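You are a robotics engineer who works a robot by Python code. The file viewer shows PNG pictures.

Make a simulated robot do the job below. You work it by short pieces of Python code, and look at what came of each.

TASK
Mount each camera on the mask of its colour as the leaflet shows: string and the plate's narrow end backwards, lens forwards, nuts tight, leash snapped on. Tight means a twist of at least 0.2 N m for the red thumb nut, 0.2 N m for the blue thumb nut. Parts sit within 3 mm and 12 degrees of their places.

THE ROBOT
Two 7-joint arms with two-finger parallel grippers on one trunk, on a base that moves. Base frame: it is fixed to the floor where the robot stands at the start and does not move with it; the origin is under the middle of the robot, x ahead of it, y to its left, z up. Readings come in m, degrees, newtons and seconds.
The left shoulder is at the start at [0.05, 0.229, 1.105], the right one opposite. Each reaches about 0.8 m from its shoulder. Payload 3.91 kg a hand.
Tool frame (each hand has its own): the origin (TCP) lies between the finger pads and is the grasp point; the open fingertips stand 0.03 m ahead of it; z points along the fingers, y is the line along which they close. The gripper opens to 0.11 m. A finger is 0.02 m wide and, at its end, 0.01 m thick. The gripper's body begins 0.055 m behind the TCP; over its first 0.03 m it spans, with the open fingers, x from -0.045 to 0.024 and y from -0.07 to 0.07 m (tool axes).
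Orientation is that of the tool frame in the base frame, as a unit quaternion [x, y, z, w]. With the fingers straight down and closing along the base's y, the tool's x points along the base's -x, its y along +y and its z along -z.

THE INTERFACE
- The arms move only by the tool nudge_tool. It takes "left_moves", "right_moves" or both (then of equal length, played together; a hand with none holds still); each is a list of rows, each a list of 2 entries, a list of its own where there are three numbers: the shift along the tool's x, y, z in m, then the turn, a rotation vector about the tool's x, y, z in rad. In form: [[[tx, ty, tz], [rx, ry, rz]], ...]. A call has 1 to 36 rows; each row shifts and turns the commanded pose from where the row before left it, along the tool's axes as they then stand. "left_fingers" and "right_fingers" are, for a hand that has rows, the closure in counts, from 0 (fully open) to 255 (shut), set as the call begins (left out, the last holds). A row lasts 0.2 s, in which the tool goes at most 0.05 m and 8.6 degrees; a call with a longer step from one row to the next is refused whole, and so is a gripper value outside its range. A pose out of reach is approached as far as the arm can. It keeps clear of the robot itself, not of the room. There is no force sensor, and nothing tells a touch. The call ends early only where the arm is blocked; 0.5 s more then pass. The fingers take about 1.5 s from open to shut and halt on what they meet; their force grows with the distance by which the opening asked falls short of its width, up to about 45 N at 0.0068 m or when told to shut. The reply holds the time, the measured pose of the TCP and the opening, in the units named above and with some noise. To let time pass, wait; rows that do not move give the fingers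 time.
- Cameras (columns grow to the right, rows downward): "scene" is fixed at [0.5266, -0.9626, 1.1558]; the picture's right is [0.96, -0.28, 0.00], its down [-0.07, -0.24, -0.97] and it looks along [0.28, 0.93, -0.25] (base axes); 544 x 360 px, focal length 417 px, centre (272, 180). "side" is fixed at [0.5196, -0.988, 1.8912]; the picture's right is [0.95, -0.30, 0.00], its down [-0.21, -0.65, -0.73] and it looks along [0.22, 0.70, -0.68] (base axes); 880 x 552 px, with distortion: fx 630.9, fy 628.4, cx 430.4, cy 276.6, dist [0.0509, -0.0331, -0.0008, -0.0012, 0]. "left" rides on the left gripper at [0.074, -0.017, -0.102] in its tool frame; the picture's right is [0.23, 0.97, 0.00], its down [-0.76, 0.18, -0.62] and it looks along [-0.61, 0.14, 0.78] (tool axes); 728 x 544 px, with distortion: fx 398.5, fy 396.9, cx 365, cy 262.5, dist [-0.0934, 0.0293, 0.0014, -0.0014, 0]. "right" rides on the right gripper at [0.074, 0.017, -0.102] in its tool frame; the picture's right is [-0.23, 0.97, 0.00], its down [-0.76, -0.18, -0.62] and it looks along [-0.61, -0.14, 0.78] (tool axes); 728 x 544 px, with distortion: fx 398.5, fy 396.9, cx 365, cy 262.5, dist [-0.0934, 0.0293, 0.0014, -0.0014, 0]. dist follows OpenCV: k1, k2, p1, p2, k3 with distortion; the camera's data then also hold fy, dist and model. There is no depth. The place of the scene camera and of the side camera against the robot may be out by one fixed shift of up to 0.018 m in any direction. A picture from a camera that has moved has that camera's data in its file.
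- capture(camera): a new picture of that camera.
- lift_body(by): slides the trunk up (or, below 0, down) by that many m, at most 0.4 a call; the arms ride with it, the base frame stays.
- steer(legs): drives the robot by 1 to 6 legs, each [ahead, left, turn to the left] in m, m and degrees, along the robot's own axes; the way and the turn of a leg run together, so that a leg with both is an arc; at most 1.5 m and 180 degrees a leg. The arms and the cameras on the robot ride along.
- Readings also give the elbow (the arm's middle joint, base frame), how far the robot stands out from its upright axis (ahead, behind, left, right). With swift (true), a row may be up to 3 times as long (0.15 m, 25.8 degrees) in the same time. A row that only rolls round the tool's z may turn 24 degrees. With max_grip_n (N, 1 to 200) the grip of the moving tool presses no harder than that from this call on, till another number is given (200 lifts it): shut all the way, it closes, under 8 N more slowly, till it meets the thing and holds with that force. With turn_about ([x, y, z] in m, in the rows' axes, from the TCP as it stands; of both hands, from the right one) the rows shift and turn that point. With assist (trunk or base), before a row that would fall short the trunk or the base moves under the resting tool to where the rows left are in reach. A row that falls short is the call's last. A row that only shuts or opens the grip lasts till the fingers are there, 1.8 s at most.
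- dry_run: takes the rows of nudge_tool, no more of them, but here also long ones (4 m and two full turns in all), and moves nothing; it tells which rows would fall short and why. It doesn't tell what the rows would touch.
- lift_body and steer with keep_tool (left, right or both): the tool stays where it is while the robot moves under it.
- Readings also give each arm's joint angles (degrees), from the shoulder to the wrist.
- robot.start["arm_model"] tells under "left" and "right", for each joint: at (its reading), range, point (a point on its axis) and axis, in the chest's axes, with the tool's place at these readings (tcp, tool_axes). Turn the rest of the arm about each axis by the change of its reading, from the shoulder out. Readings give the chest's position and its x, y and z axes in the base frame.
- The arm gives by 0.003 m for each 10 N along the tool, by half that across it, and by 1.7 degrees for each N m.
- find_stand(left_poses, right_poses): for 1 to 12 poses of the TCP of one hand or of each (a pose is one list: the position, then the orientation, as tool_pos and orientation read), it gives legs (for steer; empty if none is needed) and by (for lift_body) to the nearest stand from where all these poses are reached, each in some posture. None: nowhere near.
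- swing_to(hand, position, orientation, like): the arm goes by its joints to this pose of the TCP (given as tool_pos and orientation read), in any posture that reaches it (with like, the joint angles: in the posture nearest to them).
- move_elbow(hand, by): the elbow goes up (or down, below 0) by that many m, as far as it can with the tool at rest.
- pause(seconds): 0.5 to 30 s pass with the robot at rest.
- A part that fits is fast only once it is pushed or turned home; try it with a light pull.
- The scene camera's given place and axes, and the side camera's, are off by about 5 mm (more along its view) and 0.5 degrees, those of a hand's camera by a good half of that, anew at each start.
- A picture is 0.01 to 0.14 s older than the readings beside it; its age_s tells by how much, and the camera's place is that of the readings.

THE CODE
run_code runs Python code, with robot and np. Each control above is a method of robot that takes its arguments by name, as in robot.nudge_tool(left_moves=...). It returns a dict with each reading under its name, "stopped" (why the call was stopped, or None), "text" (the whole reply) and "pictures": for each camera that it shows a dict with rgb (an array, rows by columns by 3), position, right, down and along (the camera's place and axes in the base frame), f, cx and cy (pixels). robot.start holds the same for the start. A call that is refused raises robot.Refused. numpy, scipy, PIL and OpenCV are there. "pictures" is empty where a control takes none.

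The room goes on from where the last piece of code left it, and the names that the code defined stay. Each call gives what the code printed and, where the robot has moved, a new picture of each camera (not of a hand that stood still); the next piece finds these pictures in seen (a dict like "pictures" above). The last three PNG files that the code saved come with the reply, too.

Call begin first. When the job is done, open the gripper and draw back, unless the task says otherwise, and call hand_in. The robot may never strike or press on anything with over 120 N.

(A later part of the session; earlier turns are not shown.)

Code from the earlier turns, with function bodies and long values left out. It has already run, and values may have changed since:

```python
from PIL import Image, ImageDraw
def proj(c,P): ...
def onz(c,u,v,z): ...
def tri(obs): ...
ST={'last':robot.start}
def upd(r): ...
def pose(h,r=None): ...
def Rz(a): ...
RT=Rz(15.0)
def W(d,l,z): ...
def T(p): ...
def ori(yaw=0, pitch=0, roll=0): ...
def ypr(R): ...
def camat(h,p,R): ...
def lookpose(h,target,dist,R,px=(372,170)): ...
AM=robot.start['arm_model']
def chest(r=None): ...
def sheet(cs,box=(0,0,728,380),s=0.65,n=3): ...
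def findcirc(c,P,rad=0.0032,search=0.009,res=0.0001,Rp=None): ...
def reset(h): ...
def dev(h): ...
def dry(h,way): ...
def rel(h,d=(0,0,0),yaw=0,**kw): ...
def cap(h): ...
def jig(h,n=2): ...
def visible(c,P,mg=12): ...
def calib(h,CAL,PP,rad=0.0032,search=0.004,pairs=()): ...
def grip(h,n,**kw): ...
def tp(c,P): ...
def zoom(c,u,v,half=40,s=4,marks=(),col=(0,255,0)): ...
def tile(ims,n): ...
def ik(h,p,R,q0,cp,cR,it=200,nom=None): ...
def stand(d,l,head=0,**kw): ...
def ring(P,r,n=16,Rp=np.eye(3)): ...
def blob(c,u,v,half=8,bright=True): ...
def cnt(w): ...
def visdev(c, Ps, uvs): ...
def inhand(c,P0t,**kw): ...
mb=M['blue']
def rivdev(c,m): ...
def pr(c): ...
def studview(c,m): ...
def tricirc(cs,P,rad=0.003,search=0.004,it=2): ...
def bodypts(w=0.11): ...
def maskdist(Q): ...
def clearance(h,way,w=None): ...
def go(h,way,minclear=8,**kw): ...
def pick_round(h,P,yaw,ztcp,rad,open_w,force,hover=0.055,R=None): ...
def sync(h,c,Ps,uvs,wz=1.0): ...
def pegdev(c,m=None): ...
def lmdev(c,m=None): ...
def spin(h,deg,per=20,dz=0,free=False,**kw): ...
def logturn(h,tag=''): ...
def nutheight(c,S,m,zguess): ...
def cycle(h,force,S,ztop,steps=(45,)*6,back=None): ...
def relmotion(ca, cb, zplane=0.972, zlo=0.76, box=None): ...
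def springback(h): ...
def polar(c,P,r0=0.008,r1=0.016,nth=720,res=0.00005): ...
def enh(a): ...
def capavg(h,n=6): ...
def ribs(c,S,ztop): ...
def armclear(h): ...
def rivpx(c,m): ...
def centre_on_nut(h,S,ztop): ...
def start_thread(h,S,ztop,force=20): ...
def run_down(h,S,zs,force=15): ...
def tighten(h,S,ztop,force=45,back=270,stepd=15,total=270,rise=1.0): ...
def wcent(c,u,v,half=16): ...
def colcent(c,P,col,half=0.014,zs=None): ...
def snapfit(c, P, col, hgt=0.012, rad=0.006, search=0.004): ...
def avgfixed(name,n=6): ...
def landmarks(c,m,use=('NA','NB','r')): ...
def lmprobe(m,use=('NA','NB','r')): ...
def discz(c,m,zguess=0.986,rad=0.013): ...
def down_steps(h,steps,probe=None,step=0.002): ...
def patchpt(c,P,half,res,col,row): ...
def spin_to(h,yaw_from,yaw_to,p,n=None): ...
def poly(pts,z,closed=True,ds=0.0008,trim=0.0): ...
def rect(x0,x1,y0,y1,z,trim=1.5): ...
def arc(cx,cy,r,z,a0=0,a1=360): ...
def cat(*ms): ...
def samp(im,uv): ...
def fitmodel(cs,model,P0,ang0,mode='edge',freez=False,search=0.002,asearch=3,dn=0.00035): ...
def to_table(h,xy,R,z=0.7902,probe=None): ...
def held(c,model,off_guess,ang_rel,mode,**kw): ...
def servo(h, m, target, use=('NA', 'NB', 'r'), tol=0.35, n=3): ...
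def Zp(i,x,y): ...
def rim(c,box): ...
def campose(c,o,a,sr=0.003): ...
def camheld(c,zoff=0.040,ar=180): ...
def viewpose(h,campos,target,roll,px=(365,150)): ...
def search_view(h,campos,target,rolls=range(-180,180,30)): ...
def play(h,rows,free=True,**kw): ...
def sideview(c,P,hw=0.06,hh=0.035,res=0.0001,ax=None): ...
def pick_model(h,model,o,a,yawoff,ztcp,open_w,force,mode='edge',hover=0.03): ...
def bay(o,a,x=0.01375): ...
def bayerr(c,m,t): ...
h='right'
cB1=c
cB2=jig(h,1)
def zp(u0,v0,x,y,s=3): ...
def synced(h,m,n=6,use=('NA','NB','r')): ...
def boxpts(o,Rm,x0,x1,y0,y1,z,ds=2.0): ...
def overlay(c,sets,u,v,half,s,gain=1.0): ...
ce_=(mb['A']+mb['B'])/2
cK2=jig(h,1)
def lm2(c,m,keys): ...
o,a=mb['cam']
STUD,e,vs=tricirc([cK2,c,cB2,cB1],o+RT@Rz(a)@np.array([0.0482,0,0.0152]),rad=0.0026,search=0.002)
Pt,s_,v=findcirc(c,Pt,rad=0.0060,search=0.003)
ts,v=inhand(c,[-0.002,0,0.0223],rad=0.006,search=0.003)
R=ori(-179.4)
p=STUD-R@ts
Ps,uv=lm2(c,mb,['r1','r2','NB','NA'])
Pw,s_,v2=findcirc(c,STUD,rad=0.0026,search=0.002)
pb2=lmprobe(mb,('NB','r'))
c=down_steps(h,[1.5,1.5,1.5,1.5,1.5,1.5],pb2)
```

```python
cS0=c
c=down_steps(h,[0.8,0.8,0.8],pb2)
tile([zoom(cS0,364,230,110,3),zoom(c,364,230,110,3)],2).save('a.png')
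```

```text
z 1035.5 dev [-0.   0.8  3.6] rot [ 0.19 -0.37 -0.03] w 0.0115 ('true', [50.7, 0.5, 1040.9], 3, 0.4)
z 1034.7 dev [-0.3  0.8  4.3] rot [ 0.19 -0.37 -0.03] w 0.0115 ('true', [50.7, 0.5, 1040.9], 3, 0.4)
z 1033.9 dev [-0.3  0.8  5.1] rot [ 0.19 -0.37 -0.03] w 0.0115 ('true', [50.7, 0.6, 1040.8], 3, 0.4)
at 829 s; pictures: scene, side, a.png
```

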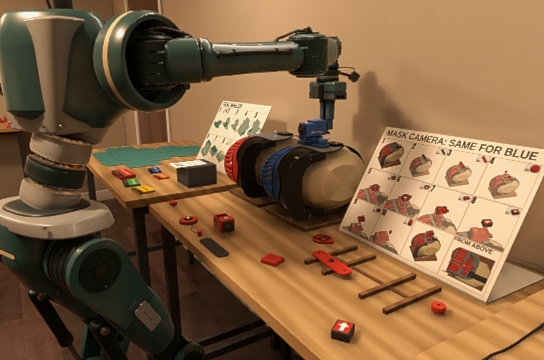

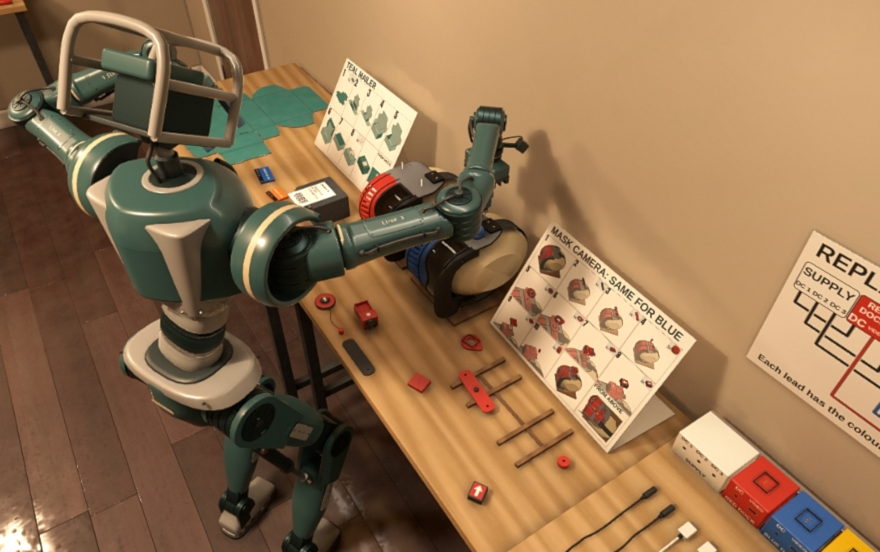

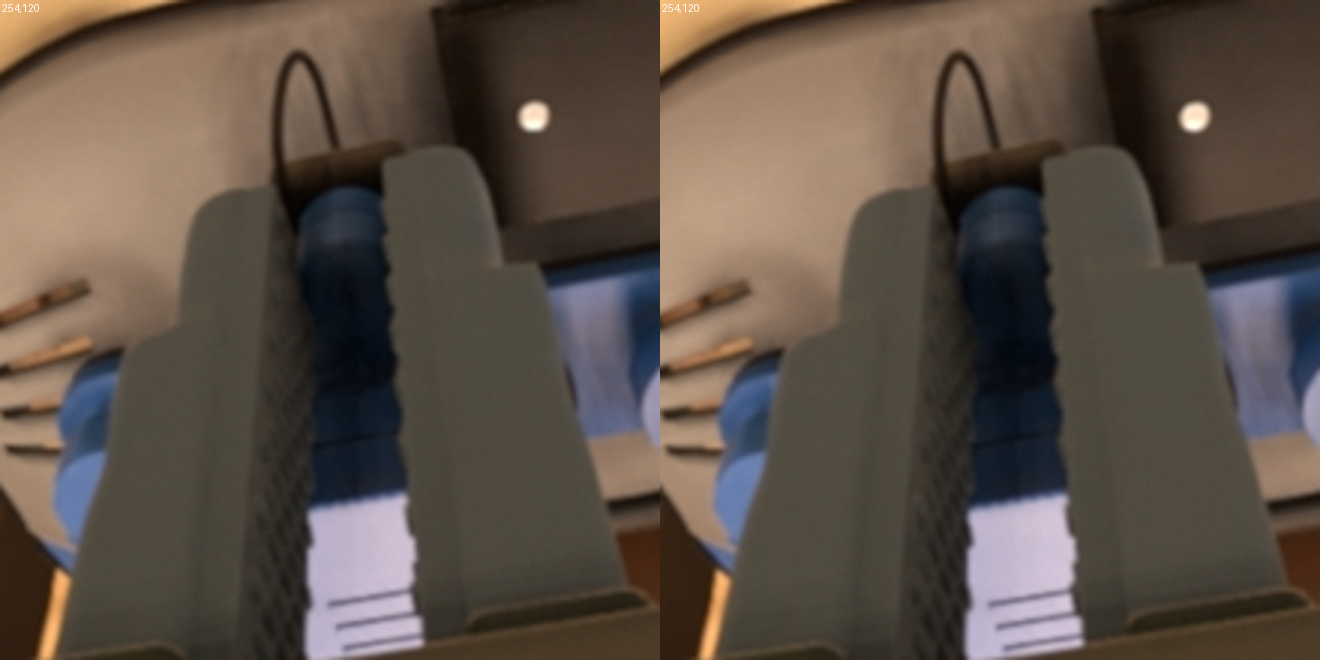

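```python
c=down_steps(h,[-3,-2.5,-1,-1,-0.7],pb2)
```

```text
z 1036.9 dev [-0.   1.3  1.6] rot [-0.   -0.11 -0.03] w 0.0115 ('true', [50.9, 0.6, 1040.9], 3, 0.4)
z 1039.4 dev [-0.2  1.1 -0.7] rot [ 0.12 -0.01 -0.03] w 0.0115 ('true', [50.7, 0.4, 1041.0], 3, 0.4)
z 1040.4 dev [-0.1  1.2 -1.5] rot [ 0.01  0.   -0.03] w 0.0115 ('true', [50.8, 0.5, 1041.2], 3, 0.4)
z 1041.4 dev [-0.2  1.2 -2.4] rot [ 0.12 -0.01 -0.03] w 0.0115 ('true', [50.7, 0.5, 1041.3], 3, 0.4)
z 1042.1 dev [-0.2  1.1 -3.2] rot [ 0.12 -0.01 -0.03] w 0.0115 ('true', [50.7, 0.5, 1041.3], 3, 0.4)
at 832 s; pictures: scene, side
```

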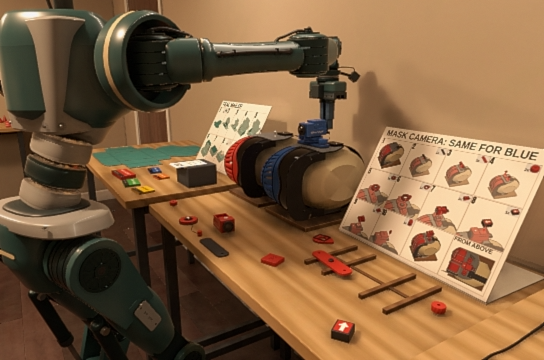

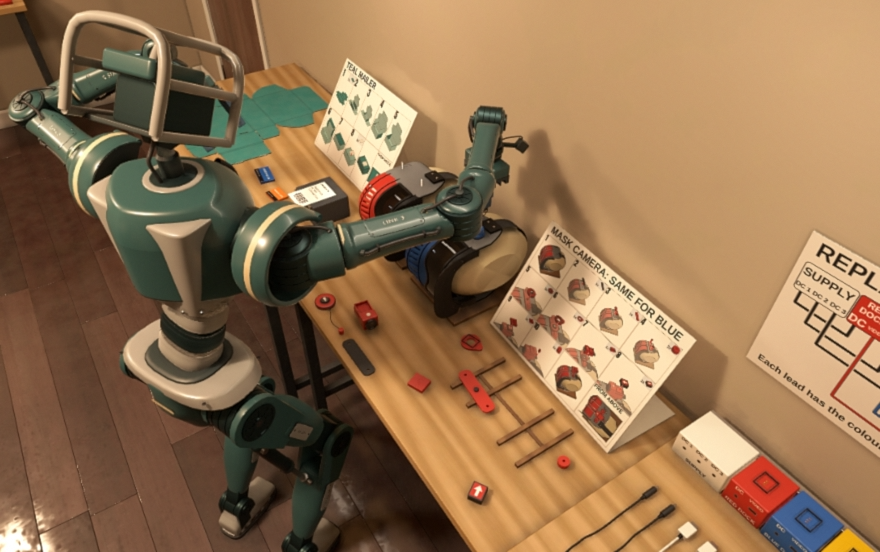

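```python
c=down_steps(h,[2,1.5],pb2)
print(grip(h,cnt(0.024)))
rel(h,(1,0,14),step=0.004,quiet=True,free=False); reset(h); rel(h,(3,0,45),step=0.012,quiet=True); cF1=jig(h,1)
Ps,uv=landmarks(cF1,mb); sync(h,cF1,Ps,uv)
R=ori(-90,0,0); p=lookpose(h,STUD,0.21,R,px=(420,200)); print(T(p))
go(h,(p,R),step=0.015,fingers=0); cF2=jig(h,1); Ps,uv=landmarks(cF2,mb); sync(h,cF2,Ps,uv)
Pq,e,vs=tricirc([cF1,cF2],STUD+[0,0,0.012],rad=0.006,search=0.003); print('snap top',1000*T(Pq-o),e)
Pq,e,v2=tricirc([cF2,cK2],o+RT@Rz(a)@np.array([-0.0212,0,0.0409]),rad=0.005); print('button',1000*T(Pq-o),e)
tile([zoom(cF1,364,150,110,3),zoom(cF2,370,190,110,3)],2).save('a.png')
```

```text
z 1040.1 dev [-0.2  1.1 -1.2] rot [ 0.12 -0.01 -0.14] w 0.0115 ('true', [50.7, 0.5, 1041.2], 3, 0.4)
z 1038.6 dev [-0.2  1.3  0.2] rot [-0.   -0.11 -0.03] w 0.0115 ('true', [50.8, 0.6, 1041.2], 3, 0.4)
0.0249
sync [ 0.78 -0.15  0.18] res px [-0.2 -0.  -0.1 -0.1  0.4  0.2]
[ 0.9928 -0.1007  1.086 ]
right cmd [ 992.5 -101.  1086.1] [-89.78  -0.05  -0.39] dev [-0.4 -0.4  0.1] [0.01 0.09 0.05] w 0.1103 q [97, 37, -84, 64, -89, 101, -38]
sync [-0.1  -0.92  0.11] res px [ 0.5 -0.4 -0.4  0.3]
snap top [47.6323  0.6596 24.8545] [0.0, 0.0]
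button [-21.8342  -0.4633  40.2894] [0.2, 0.2]
at 841 s; pictures: scene, right, side, a.png
```

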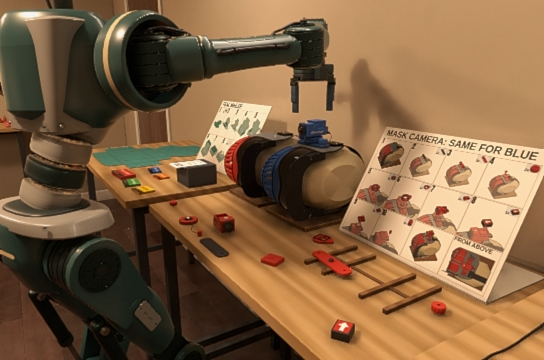

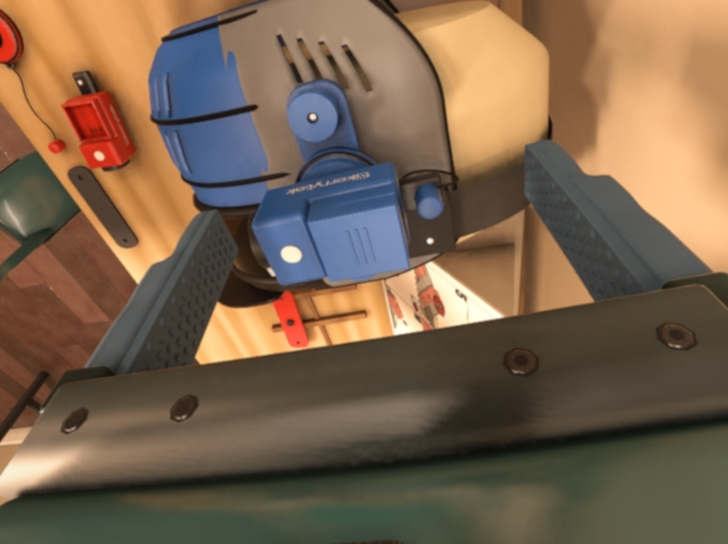

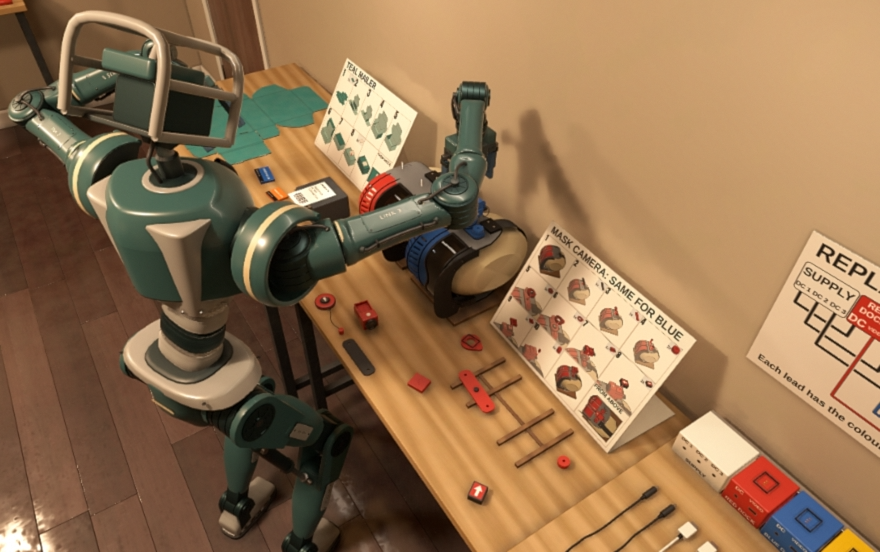

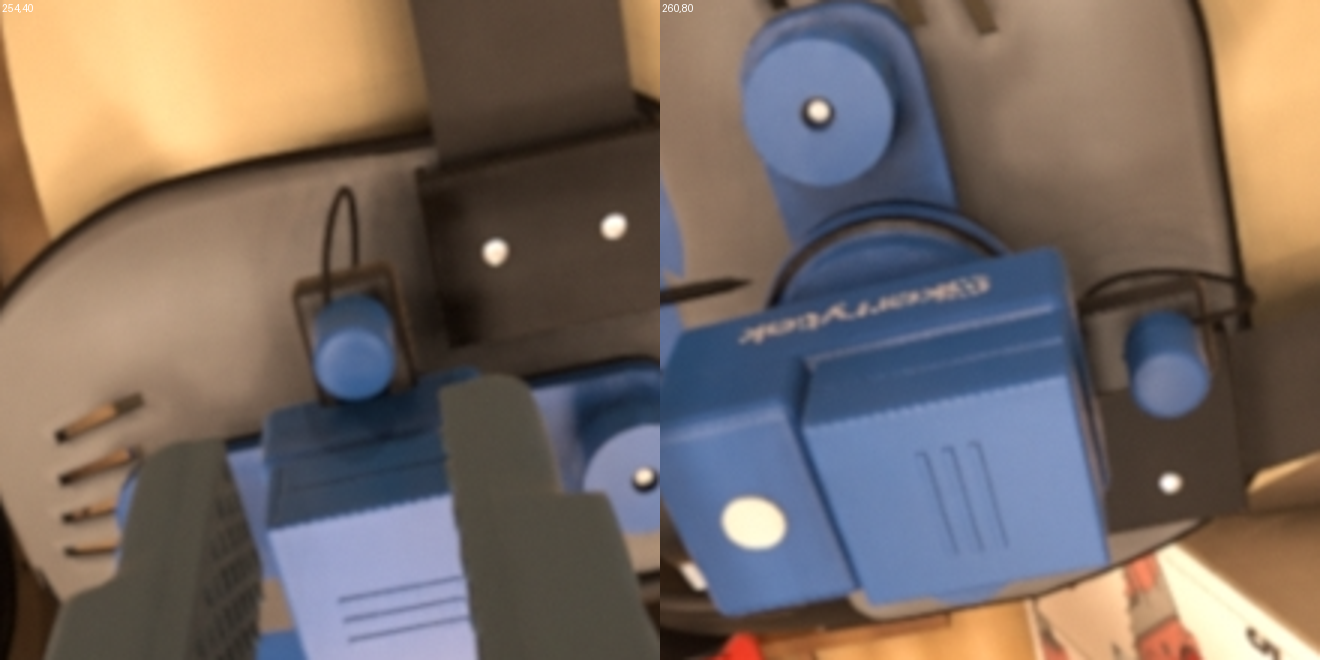

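```python
go(h,(W(0.93,-0.2,1.16),ori(-90)),step=0.03)
search_view('left',W(0.985,0.095,1.06),W(0.985,-0.135,1.0),rolls=[-175,-160,170])
print(T(pose('left')[0]),ypr(pose('left')[1]),ST['last']['left_joint angles'])
p,R=viewpose('left',W(0.985,0.095,1.06),W(0.985,-0.135,1.0),-175)
way=[(W(0.75,0.15,1.20),ori(-80,45,0)),(p+[0,0,0.07],R),(p,R)]
print(dry('left',way)); print(clearance('left',way))
```

```text
right cmd [ 930.8 -200.  1159.5] [-89.94  -0.     0.  ] dev [ 1.   0.  -0.7] [-0.   -0.    0.06] w 0.1103 q [108, 57, -86, 86, -81, 109, -34]
-175 [ 0.99  -0.032  1.058] z [-0.06 -0.8  -0.6 ] clear 53 None
-160 [ 0.982 -0.032  1.059] z [ 0.04 -0.8  -0.6 ] clear 48 None
170 [ 0.998 -0.031  1.056] z [-0.16 -0.8  -0.57] clear 49 None
[0.5471 0.2744 1.159 ] [-55.1108  35.0467   0.0354] [112.6, 83.7, -86.6, 124.9, -52.6, 80.6, 145.8]
left hand would fall short: row 6, 7, 8 (row 6: the arm is stretched; short by 0.033 m and 2.0 degrees; no clear posture reaches the last pose from here; it does with the base 0.2 m ahead and 0.0 to the left; with assist the robot looks for a place from which the rows are in reach)
(53, 65)
at 843 s; pictures: scene, right, side
```

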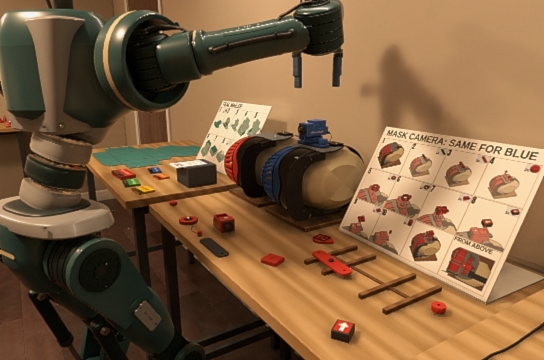

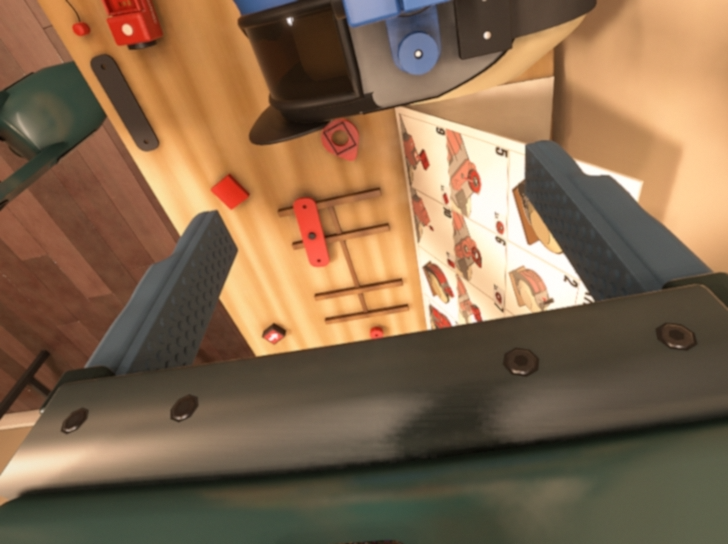

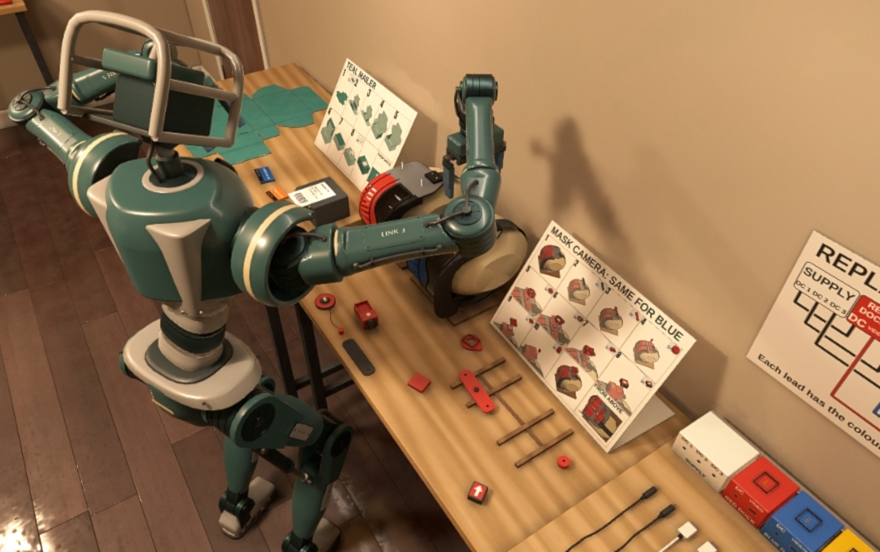

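```python
search_view('right',W(0.975,0.06,1.065),W(0.985,-0.135,1.0),rolls=[-175,-160,170])
for pit in (30,40,50):
    R=ori(-85,pit); p=lookpose(h,W(0.99,-0.135,1.0),0.22,R,px=(372,120)); c_=camat(h,p,R)
    way=[(W(0.95,-0.06,1.17),ori(-85,pit)),(p,R)]
    print(pit,T(p),T(c_['position']),clearance(h,way),dry(h,way)[:150])
```

```text
-175 [ 0.971 -0.067  1.054] z [ 0.16 -0.75 -0.64] clear 56 (7, array([ 108.,    3., -140.,   50.,  -78.,  105.,  -35.]))
-160 [ 0.964 -0.066  1.05 ] z [ 0.25 -0.76 -0.59] clear 44 (10, array([ 108.,    5., -136.,   58.,  -86.,  105.,  -16.]))
170 [ 0.979 -0.067  1.055] z [ 0.07 -0.75 -0.66] clear 57 (5, array([ 103.,    1., -137.,   38.,  -78.,  110.,  -55.]))
30 [ 0.9793 -0.0845  1.0947] [0.9877 0.0297 1.1458] (150, 98) every row is in reach
40 [ 0.9779 -0.0689  1.0843] [0.9857 0.0524 1.1151] (114, 89) every row is in reach
50 [ 0.9767 -0.0554  1.0714] [0.9842 0.0695 1.0809] (75, 78) every row is in reach
at 843 s; pictures: scene, side
```

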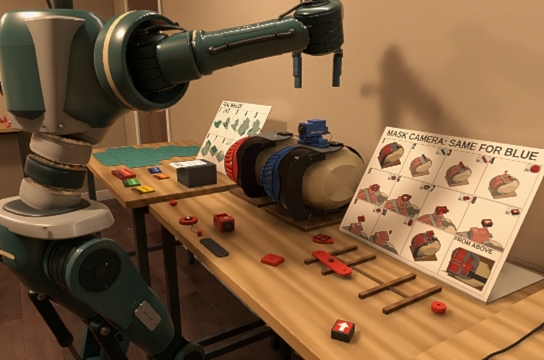

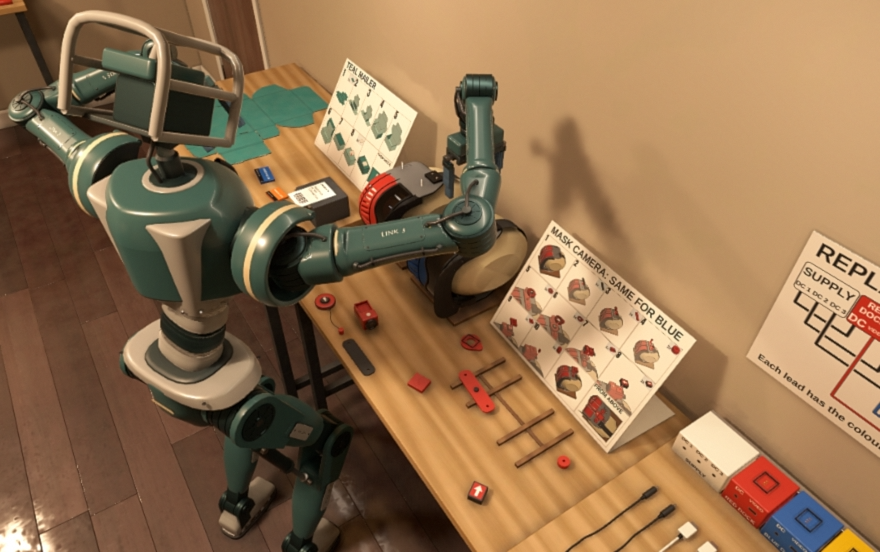

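```python
_maskdist0=maskdist
STACKS=[(0.925,1.028,-0.157,-0.113,0.96,1.04)]
def maskdist(Q):
    out=[_maskdist0(Q)]
    for b in STACKS:
        lo=np.array(b[0::2]); hi=np.array(b[1::2]); q=np.maximum(lo-Q,Q-hi); out.append(np.linalg.norm(np.maximum(q,0),axis=1)+np.minimum(q.max(1),0))
    return np.min(out,0)
R=ori(-85,52); p=lookpose(h,W(0.99,-0.135,1.0),0.21,R,px=(372,120))
way=[(W(0.95,-0.06,1.17),R),(p,R)]; print(clearance(h,way))
go(h,way,step=0.025); print(armclear(h)); jig(h,1); cF3=capavg(h,5); cF3['rgb']=cF3['rgb'].clip(0,255).astype(np.uint8)
sideview(cF3,W(0.975,-0.135,1.005),0.065,0.04,0.0001).save('a.png')
```

```text
(64, 22)
NOT MOVED: right hand would fall short: row 3 (row 3: joint 3, 6 at its end (1 is at the shoulder); short by 0.003 m and 1.0 degrees; another posture of the arm reaches the last pose; with assist the robot looks for a place from which the rows are in reach)
Traceback (most recent call last):
  File "code145", line 10, in <module>
    go(h,way,step=0.025); print(armclear(h)); jig(h,1); cF3=capavg(h,5); cF3['rgb']=cF3['rgb'].clip(0,255).astype(np.uint8)
    ~~^^^^^^^^^^^^^^^^^^
  File "code40", line 8, in go
    return _go(h,way,**kw)
  File "code18", line 35, in go
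    if 'every row' not in t: print('NOT MOVED:',t); raise RuntimeError('unreachable')
                                                    ^^^^^^^^^^^^^^^^^^^^^^^^^^^^^^^^^
RuntimeError: unreachable
at 843 s; pictures: scene, side
```

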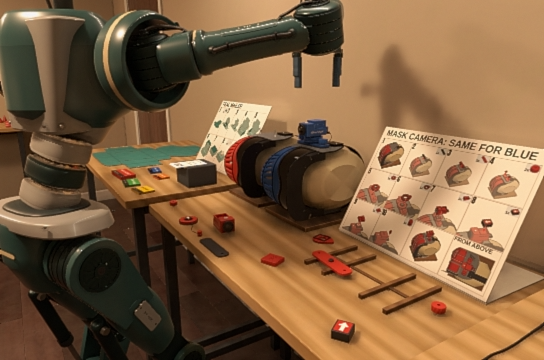

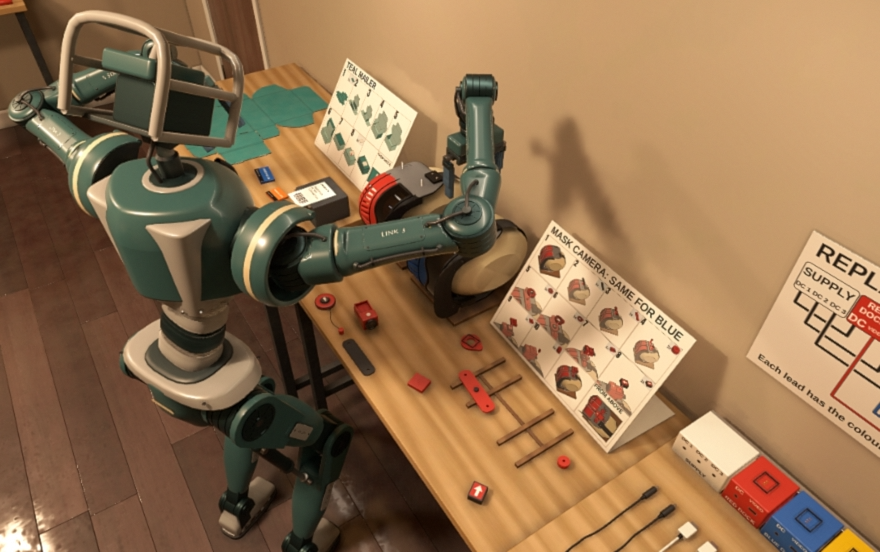

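```python
R=ori(-85,47); p=lookpose(h,W(0.99,-0.135,1.0),0.22,R,px=(372,120))
way=[(W(0.95,-0.06,1.15),R),(p,R)]; print(clearance(h,way))
go(h,way,step=0.025); print(armclear(h)); jig(h,1); cF3=capavg(h,5); cF3['rgb']=cF3['rgb'].clip(0,255).astype(np.uint8)
sideview(cF3,W(0.975,-0.135,1.005),0.065,0.04,0.0001).save('a.png')
```

```text
(87, 30)
right cmd [ 976.5  -59.1 1075.2] [-85.1   46.95   0.2 ] dev [-0.2  0.  -0.2] [ 0.02 -0.04  0.01] w 0.1103 q [106, 1, -138, 39, -76, 110, -47]
(array([ 0.763, -0.139,  1.26 ]), 157)
at 846 s; pictures: scene, right, side, a.png
```

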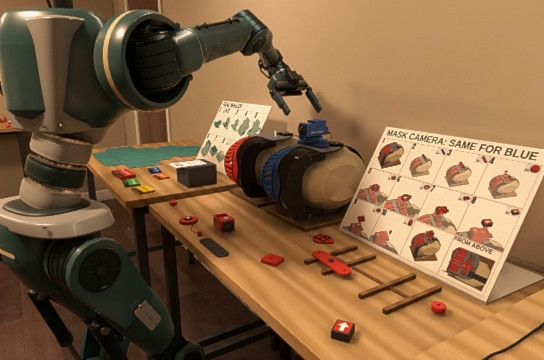

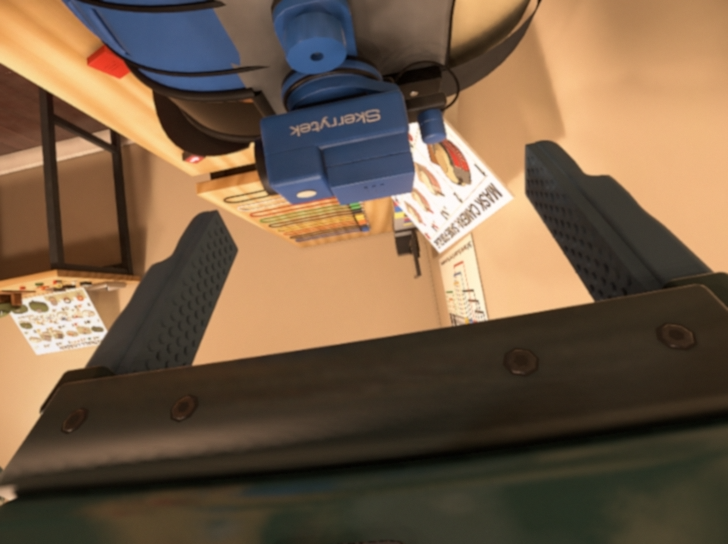

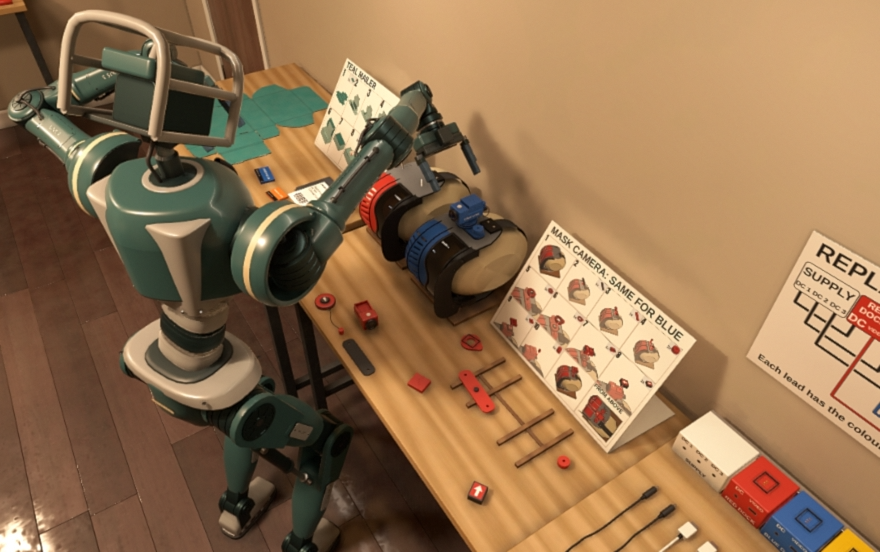

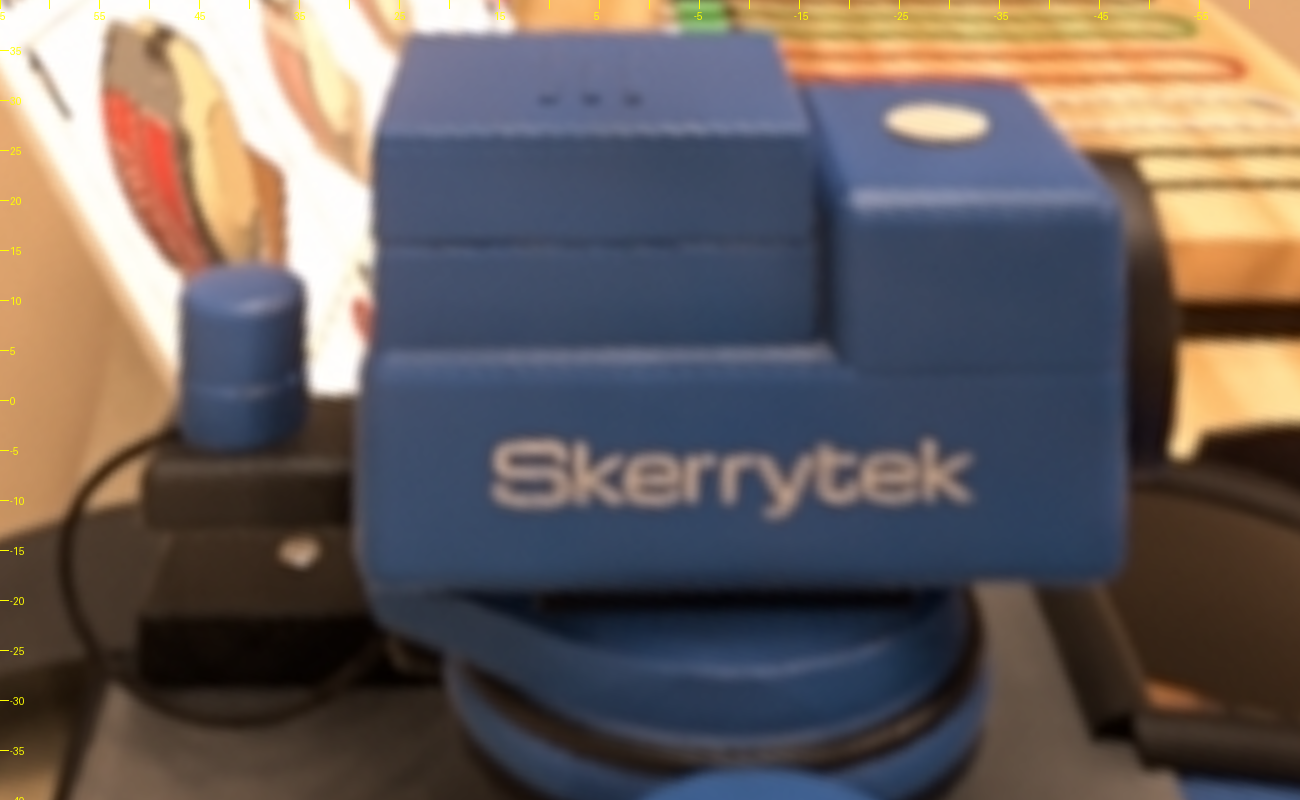

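```python
go(h,[(W(0.95,-0.06,1.15),R),(W(0.85,-0.12,1.15),ori(-90))],step=0.03)
r=ST['last']; print({k:v for k,v in r.items() if k not in('pictures','text')})
print(AM['right']['range'])
def chest_at(d,l,head):
    cp,cR=chest(); hd=np.degrees(np.arctan2(cR[1,0],cR[0,0])); return W(d,l,cp[2]),Rz(15+head-hd)@cR
def reach(st,P,yaw=-90):
    cp,cR=chest_at(*st); lo,hi=np.array(AM['right']['range']).T; best=None
    for q0 in([95,45,-90,70,-88,97,-40],[66,72,-107,131,-123,67,0]):
        q,e=ik('right',P,ori(yaw),q0,cp,cR,100); mg=np.minimum(q-lo,hi-q)[:6].min()
        if e<1e-3 and(best is None or mg>best[0]): best=(mg,q)
    return None if best is None else (int(best[0]),int(best[1][3]))
PT=dict(A=(0.96,0.162,1.01),Ahi=(0.96,0.162,1.1),stud=(1.015,0.113,1.06),pad=(0.616,-0.203,.79),bar=(0.798,-0.43,.8),n1=(0.656,0.179,.793),n2=(0.829,-0.673,.793),disc=(0.632,0.003,.792),snap=(0.63,-0.11,.795),plate=(0.862,-0.309,.79),cam=(0.69,-0.10,.8),bat=(0.656,-0.63,.8),cov=(0.695,-0.343,.79))
for st in[(0.352,-0.09,25),(0.35,-0.02,30),(0.35,0.0,20),(0.36,0.05,10),(0.355,-0.03,42),(0.28,-0.05,25),(0.40,0.0,5)]:
    print(st,{k:reach(st,W(*v)) for k,v in PT.items()})
```

```text
right cmd [ 849.5 -119.9 1149.5] [-89.91   0.14   0.1 ] dev [-0.3  0.1 -0.2] [-0.05 -0.03  0.03] w 0.1103 q [135, 46, -122, 102, -61, 88, -19]
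{'stopped': None, 'time': 849.0, 'left_tool_pos': [0.4576, 0.4052, 1.1597], 'left_orientation': [0.327, 0.896, -0.102, 0.283], 'left_width': 0.1099, 'left_joint angles': [112.6, 83.7, -86.6, 124.9, -52.6, 80.5, 145.7], 'left_elbow': [0.0959, 0.4775, 1.2093], 'right_tool_pos': [0.8513, 0.1041, 1.1493], 'right_orientation': [0.608, 0.794, 0.0, 0.002], 'right_width': 0.1103, 'right_joint angles': [135.4, 46.3, -122.3, 101.6, -60.7, 87.7, -19.1], 'right_elbow': [0.8137, -0.1907, 1.3409], "right joints allow a turn about the tool's z of": [200.0, -160.0], 'trunk travel left (down, up)': [-0.407, 0.096], 'robot x, y, heading': [0.3633, 0.0065, 40.3], 'stands out': [0.509, 0.295, 0.598, 0.515], 'chest position': [0.3623, 0.0038, 1.1888], 'chest axes': [[0.7643, 0.6449, 0.0], [-0.6449, 0.7643, 0.0], [0.0, 0.0, 1.0]]}
[[-66.0, 170.0], [-23.0, 147.0], [-147.0, 147.0], [2.0, 144.0], [-164.0, 164.0], [-115.0, 115.0], [-172.0, 172.0]]
(0.352, -0.09, 25) {'A': None, 'Ahi': None, 'stud': None, 'pad': (5, 138), 'bar': (36, 107), 'n1': (15, 69), 'n2': (23, 55), 'disc': (31, 112), 'snap': (14, 129), 'plate': (44, 99), 'cam': (21, 122), 'bat': (26, 96), 'cov': (14, 129)}
(0.35, -0.02, 30) {'A': (24, 47), 'Ahi': (15, 41), 'stud': (19, 33), 'pad': (1, 142), 'bar': (35, 99), 'n1': (34, 92), 'n2': None, 'disc': (17, 126), 'snap': (5, 138), 'plate': (40, 98), 'cam': (12, 131), 'bat': (13, 77), 'cov': (19, 124)}
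(0.35, 0.0, 20) {'A': (18, 25), 'Ahi': (5, 7), 'stud': None, 'pad': (5, 138), 'bar': (39, 94), 'n1': (26, 88), 'n2': None, 'disc': (21, 122), 'snap': (9, 134), 'plate': (45, 91), 'cam': (17, 126), 'bat': (20, 74), 'cov': (23, 120)}
(0.36, 0.05, 10) {'A': (10, 20), 'Ahi': None, 'stud': None, 'pad': (8, 135), 'bar': (44, 84), 'n1': (24, 92), 'n2': None, 'disc': (20, 123), 'snap': (10, 133), 'plate': (47, 82), 'cam': (19, 124), 'bat': (24, 61), 'cov': (30, 113)}
(0.355, -0.03, 42) {'A': (24, 67), 'Ahi': (14, 63), 'stud': (18, 59), 'pad': None, 'bar': (28, 101), 'n1': (41, 101), 'n2': None, 'disc': (11, 132), 'snap': None, 'plate': (34, 104), 'cam': (5, 138), 'bat': (1, 72), 'cov': (17, 126)}
(0.28, -0.05, 25) {'A': None, 'Ahi': None, 'stud': None, 'pad': (12, 131), 'bar': (41, 87), 'n1': (25, 71), 'n2': None, 'disc': (33, 110), 'snap': (19, 124), 'plate': (47, 80), 'cam': (28, 115), 'bat': (24, 78), 'cov': (28, 115)}
(0.4, 0.0, 5) {'A': None, 'Ahi': None, 'stud': None, 'pad': (5, 138), 'bar': (44, 96), 'n1': (9, 81), 'n2': (10, 12), 'disc': (25, 118), 'snap': (11, 132), 'plate': (46, 92), 'cam': (19, 124), 'bat': (33, 81), 'cov': (21, 122)}
at 849 s; pictures: scene, right, side
```

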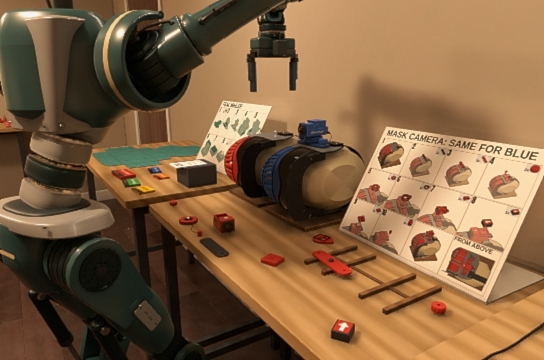

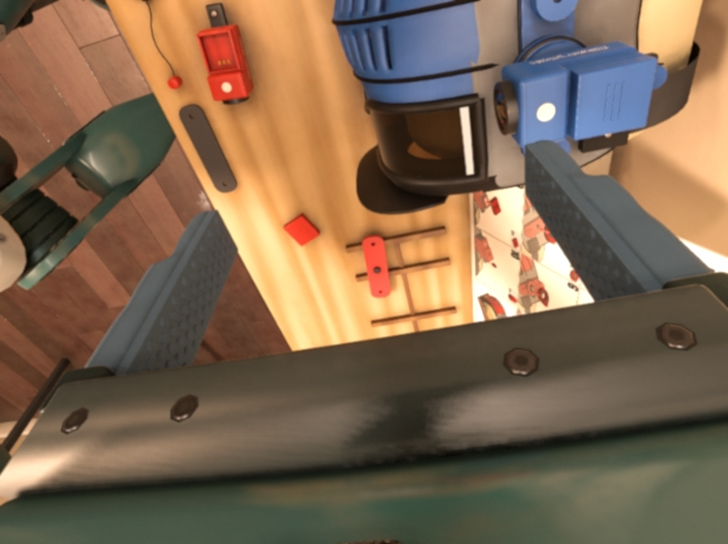

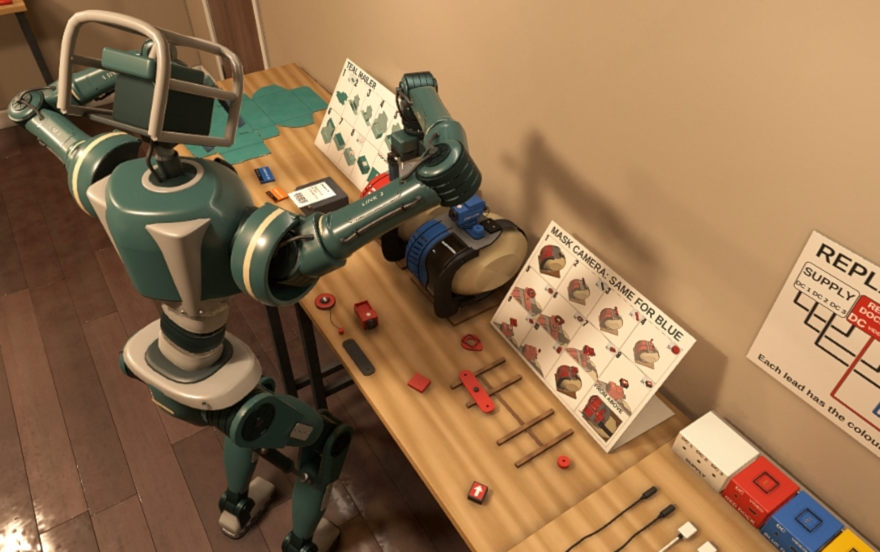

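```python
def reach(st,P,yaw=-90,z=None):
    cp,cR=chest_at(*st); 
    if z: cp[2]=z
    lo,hi=np.array(AM['right']['range']).T; best=None
    for q0 in([95,45,-90,70,-88,97,-40],[66,72,-107,131,-123,67,0]):
        q,e=ik('right',P,ori(yaw),q0,cp,cR,100); mg=np.minimum(q-lo,hi-q)[:6].min()
        if e<1e-3 and(best is None or mg>best[0]): best=(mg,q)
    return None if best is None else (int(best[0]),int(best[1][3]))
for st in[(0.35,0.0,32),(0.35,-0.02,35)]:
    print(st,{k:reach(st,W(*v),z=1.26) for k,v in PT.items()})
print(upd(robot.lift_body(by=0.06))['trunk travel left (down, up)'])
reset(h)
stand(0.35,-0.005,32)
print(T(np.array(ST['last']['right_elbow'])),ST['last']['right_joint angles'])
```

```text
(0.35, 0.0, 32) {'A': (31, 55), 'Ahi': (22, 56), 'stud': (26, 47), 'pad': None, 'bar': (25, 86), 'n1': (37, 88), 'n2': None, 'disc': (23, 118), 'snap': (11, 127), 'plate': (35, 87), 'cam': (21, 122), 'bat': (30, 57), 'cov': (22, 111)}
(0.35, -0.02, 35) {'A': (31, 55), 'Ahi': (22, 56), 'stud': (26, 48), 'pad': None, 'bar': (25, 89), 'n1': (37, 86), 'n2': None, 'disc': (24, 117), 'snap': (11, 128), 'plate': (33, 90), 'cam': (21, 122), 'bat': (17, 62), 'cov': (18, 113)}
[-0.467, 0.036]
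chest [ 0.3511 -0.0042  1.2468] head 32.1 hands [0.5029 0.3803 1.2193] [0.8502 0.0253 1.2092]
[ 0.77   -0.2641  1.4003] [134.9, 46.4, -121.6, 101.5, -61.0, 88.3, -18.9]
at 853 s; pictures: scene, right, left, side
```

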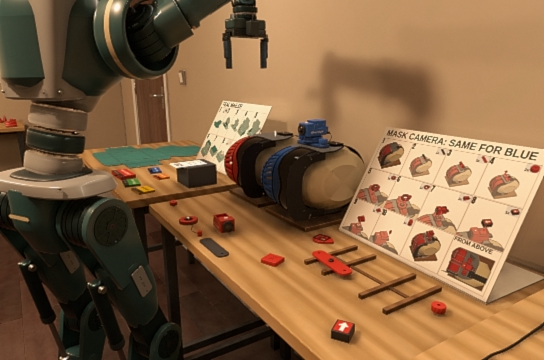

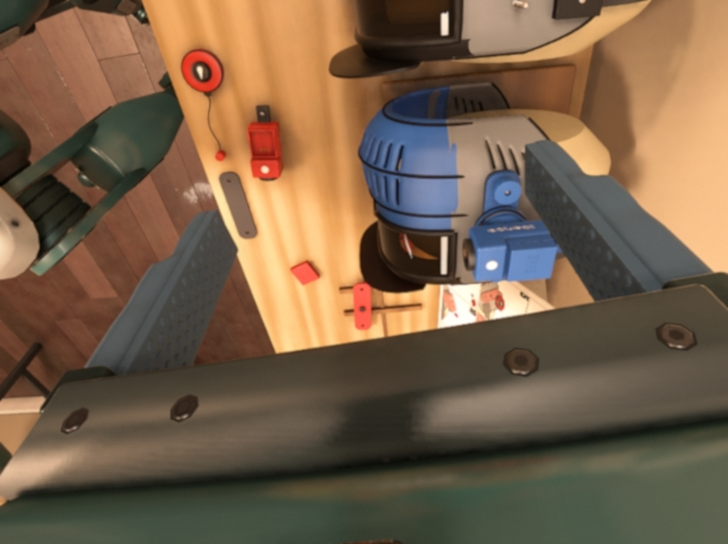

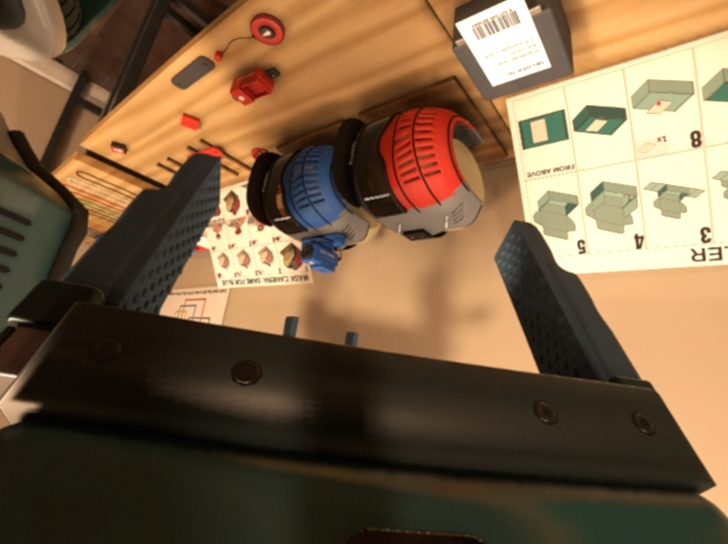

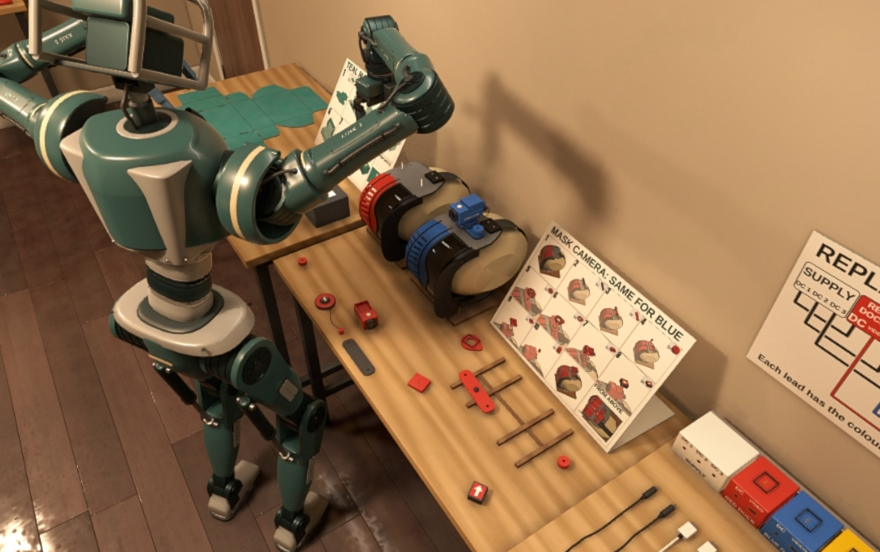

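```python
Pr=W(0.975,0.105,0.98); VR=[]
for i,yaw in enumerate([0,-90,-180,-270]):
    R=ori(yaw); p=lookpose(h,Pr,0.21,R,px=(372,165))
    if i==0: go(h,[(W(0.90,0.08,1.15),ori(-45)),(p,R)],step=0.03)
    else: go(h,(p,R),step=0.03,rstep=12)
    VR.append(jig(h,2))
print(armclear(h))
sheet(VR,(0,0,728,380),1.0,2).save('a.png')
```

```text
right cmd [ 960.8  103.4 1069. ] [-0.06 -0.11 -0.09] dev [-0.   0.2 -0.3] [-0.01  0.02 -0.01] w 0.1103 q [104, 32, -114, 69, -72, 80, -115]
Traceback (most recent call last):
  File "code149", line 5, in <module>
    else: go(h,(p,R),step=0.03,rstep=12)
          ~~^^^^^^^^^^^^^^^^^^^^^^^^^^^^
  File "code40", line 8, in go
    return _go(h,way,**kw)
  File "code18", line 38, in go
    r=play(h,rows,free,**kw); p,R=est(h); dp,dr=dev(h)
  File "code94", line 6, in play
    rr=rows[i:i+36]; r=upd(robot.nudge_tool(**{h+'_moves':rr},**kw))
                           ~~~~~~~~~~~~~~~~^^^^^^^^^^^^^^^^^^^^^^^^
Refused: row 1 steps farther than a row can; nothing moved
at 858 s; pictures: scene, right, side
```

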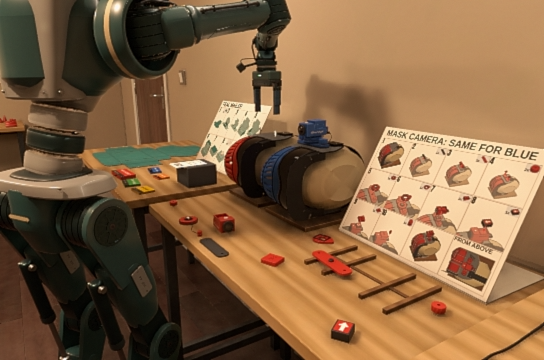

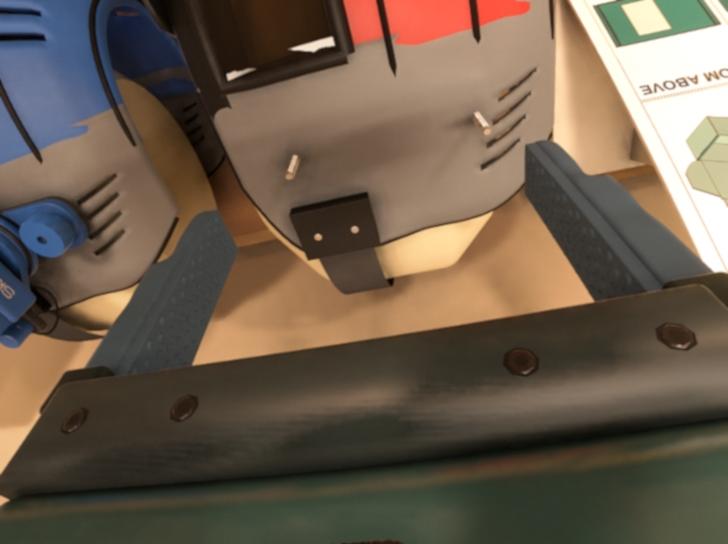

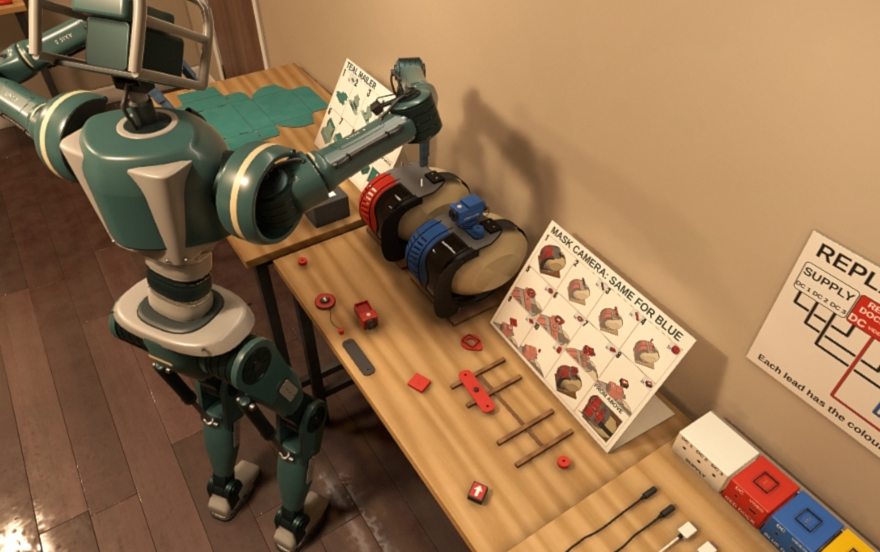

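```python
sc_=dict(robot.capture(camera='scene')['pictures']['scene']); sd_=dict(robot.capture(camera='side')['pictures']['side'])
for a_,b_ in[((272,106),(419,109)),((222,98),(349,58))]:
    P,e=tri([(sc_,*a_),(sd_,*b_)]); print(T(P),e)
print(T(onz(VR[0],575,2,0.765)),T(onz(sd_,361,194,0.765)))
for i,yaw in enumerate([-90,-180,-270]):
    R=ori(yaw); p=lookpose(h,Pr,0.21,R,px=(372,165))
    go(h,(p,R),step=0.03); VR.append(jig(h,2))
print(armclear(h))
sheet(VR,(0,0,728,380),1.0,2).save('a.png')
```

```text
[1.092  0.2868 1.0276] [0.4, 0.5]
[1.066  0.6642 1.0382] [1.2, 1.7]
[0.9563 0.2952 0.765 ] [0.9218 0.3508 0.765 ]
right cmd [ 971.9  119.5 1069.5] [-89.78  -0.07  -0.06] dev [-1.   0.4 -0.3] [0.02 0.01 0.05] w 0.1103 q [107, 26, -122, 62, -65, 77, -29]
right cmd [ 988.7  107.8 1069.3] [-179.95   -0.17    0.12] dev [-0.5  0.7 -0.6] [-0.03 -0.04  0.01] w 0.1103 q [107, 26, -125, 59, -62, 76, 57]
right cmd [ 977.1   90.9 1069.2] [89.83  0.11 -0.15] dev [-0.1  0.  -0.7] [ 0.03 -0.04 -0.04] w 0.1103 q [110, 30, -126, 67, -63, 74, 150]
(array([ 0.813, -0.151,  1.33 ]), 207)
at 874 s; pictures: scene, right, side, a.png
```

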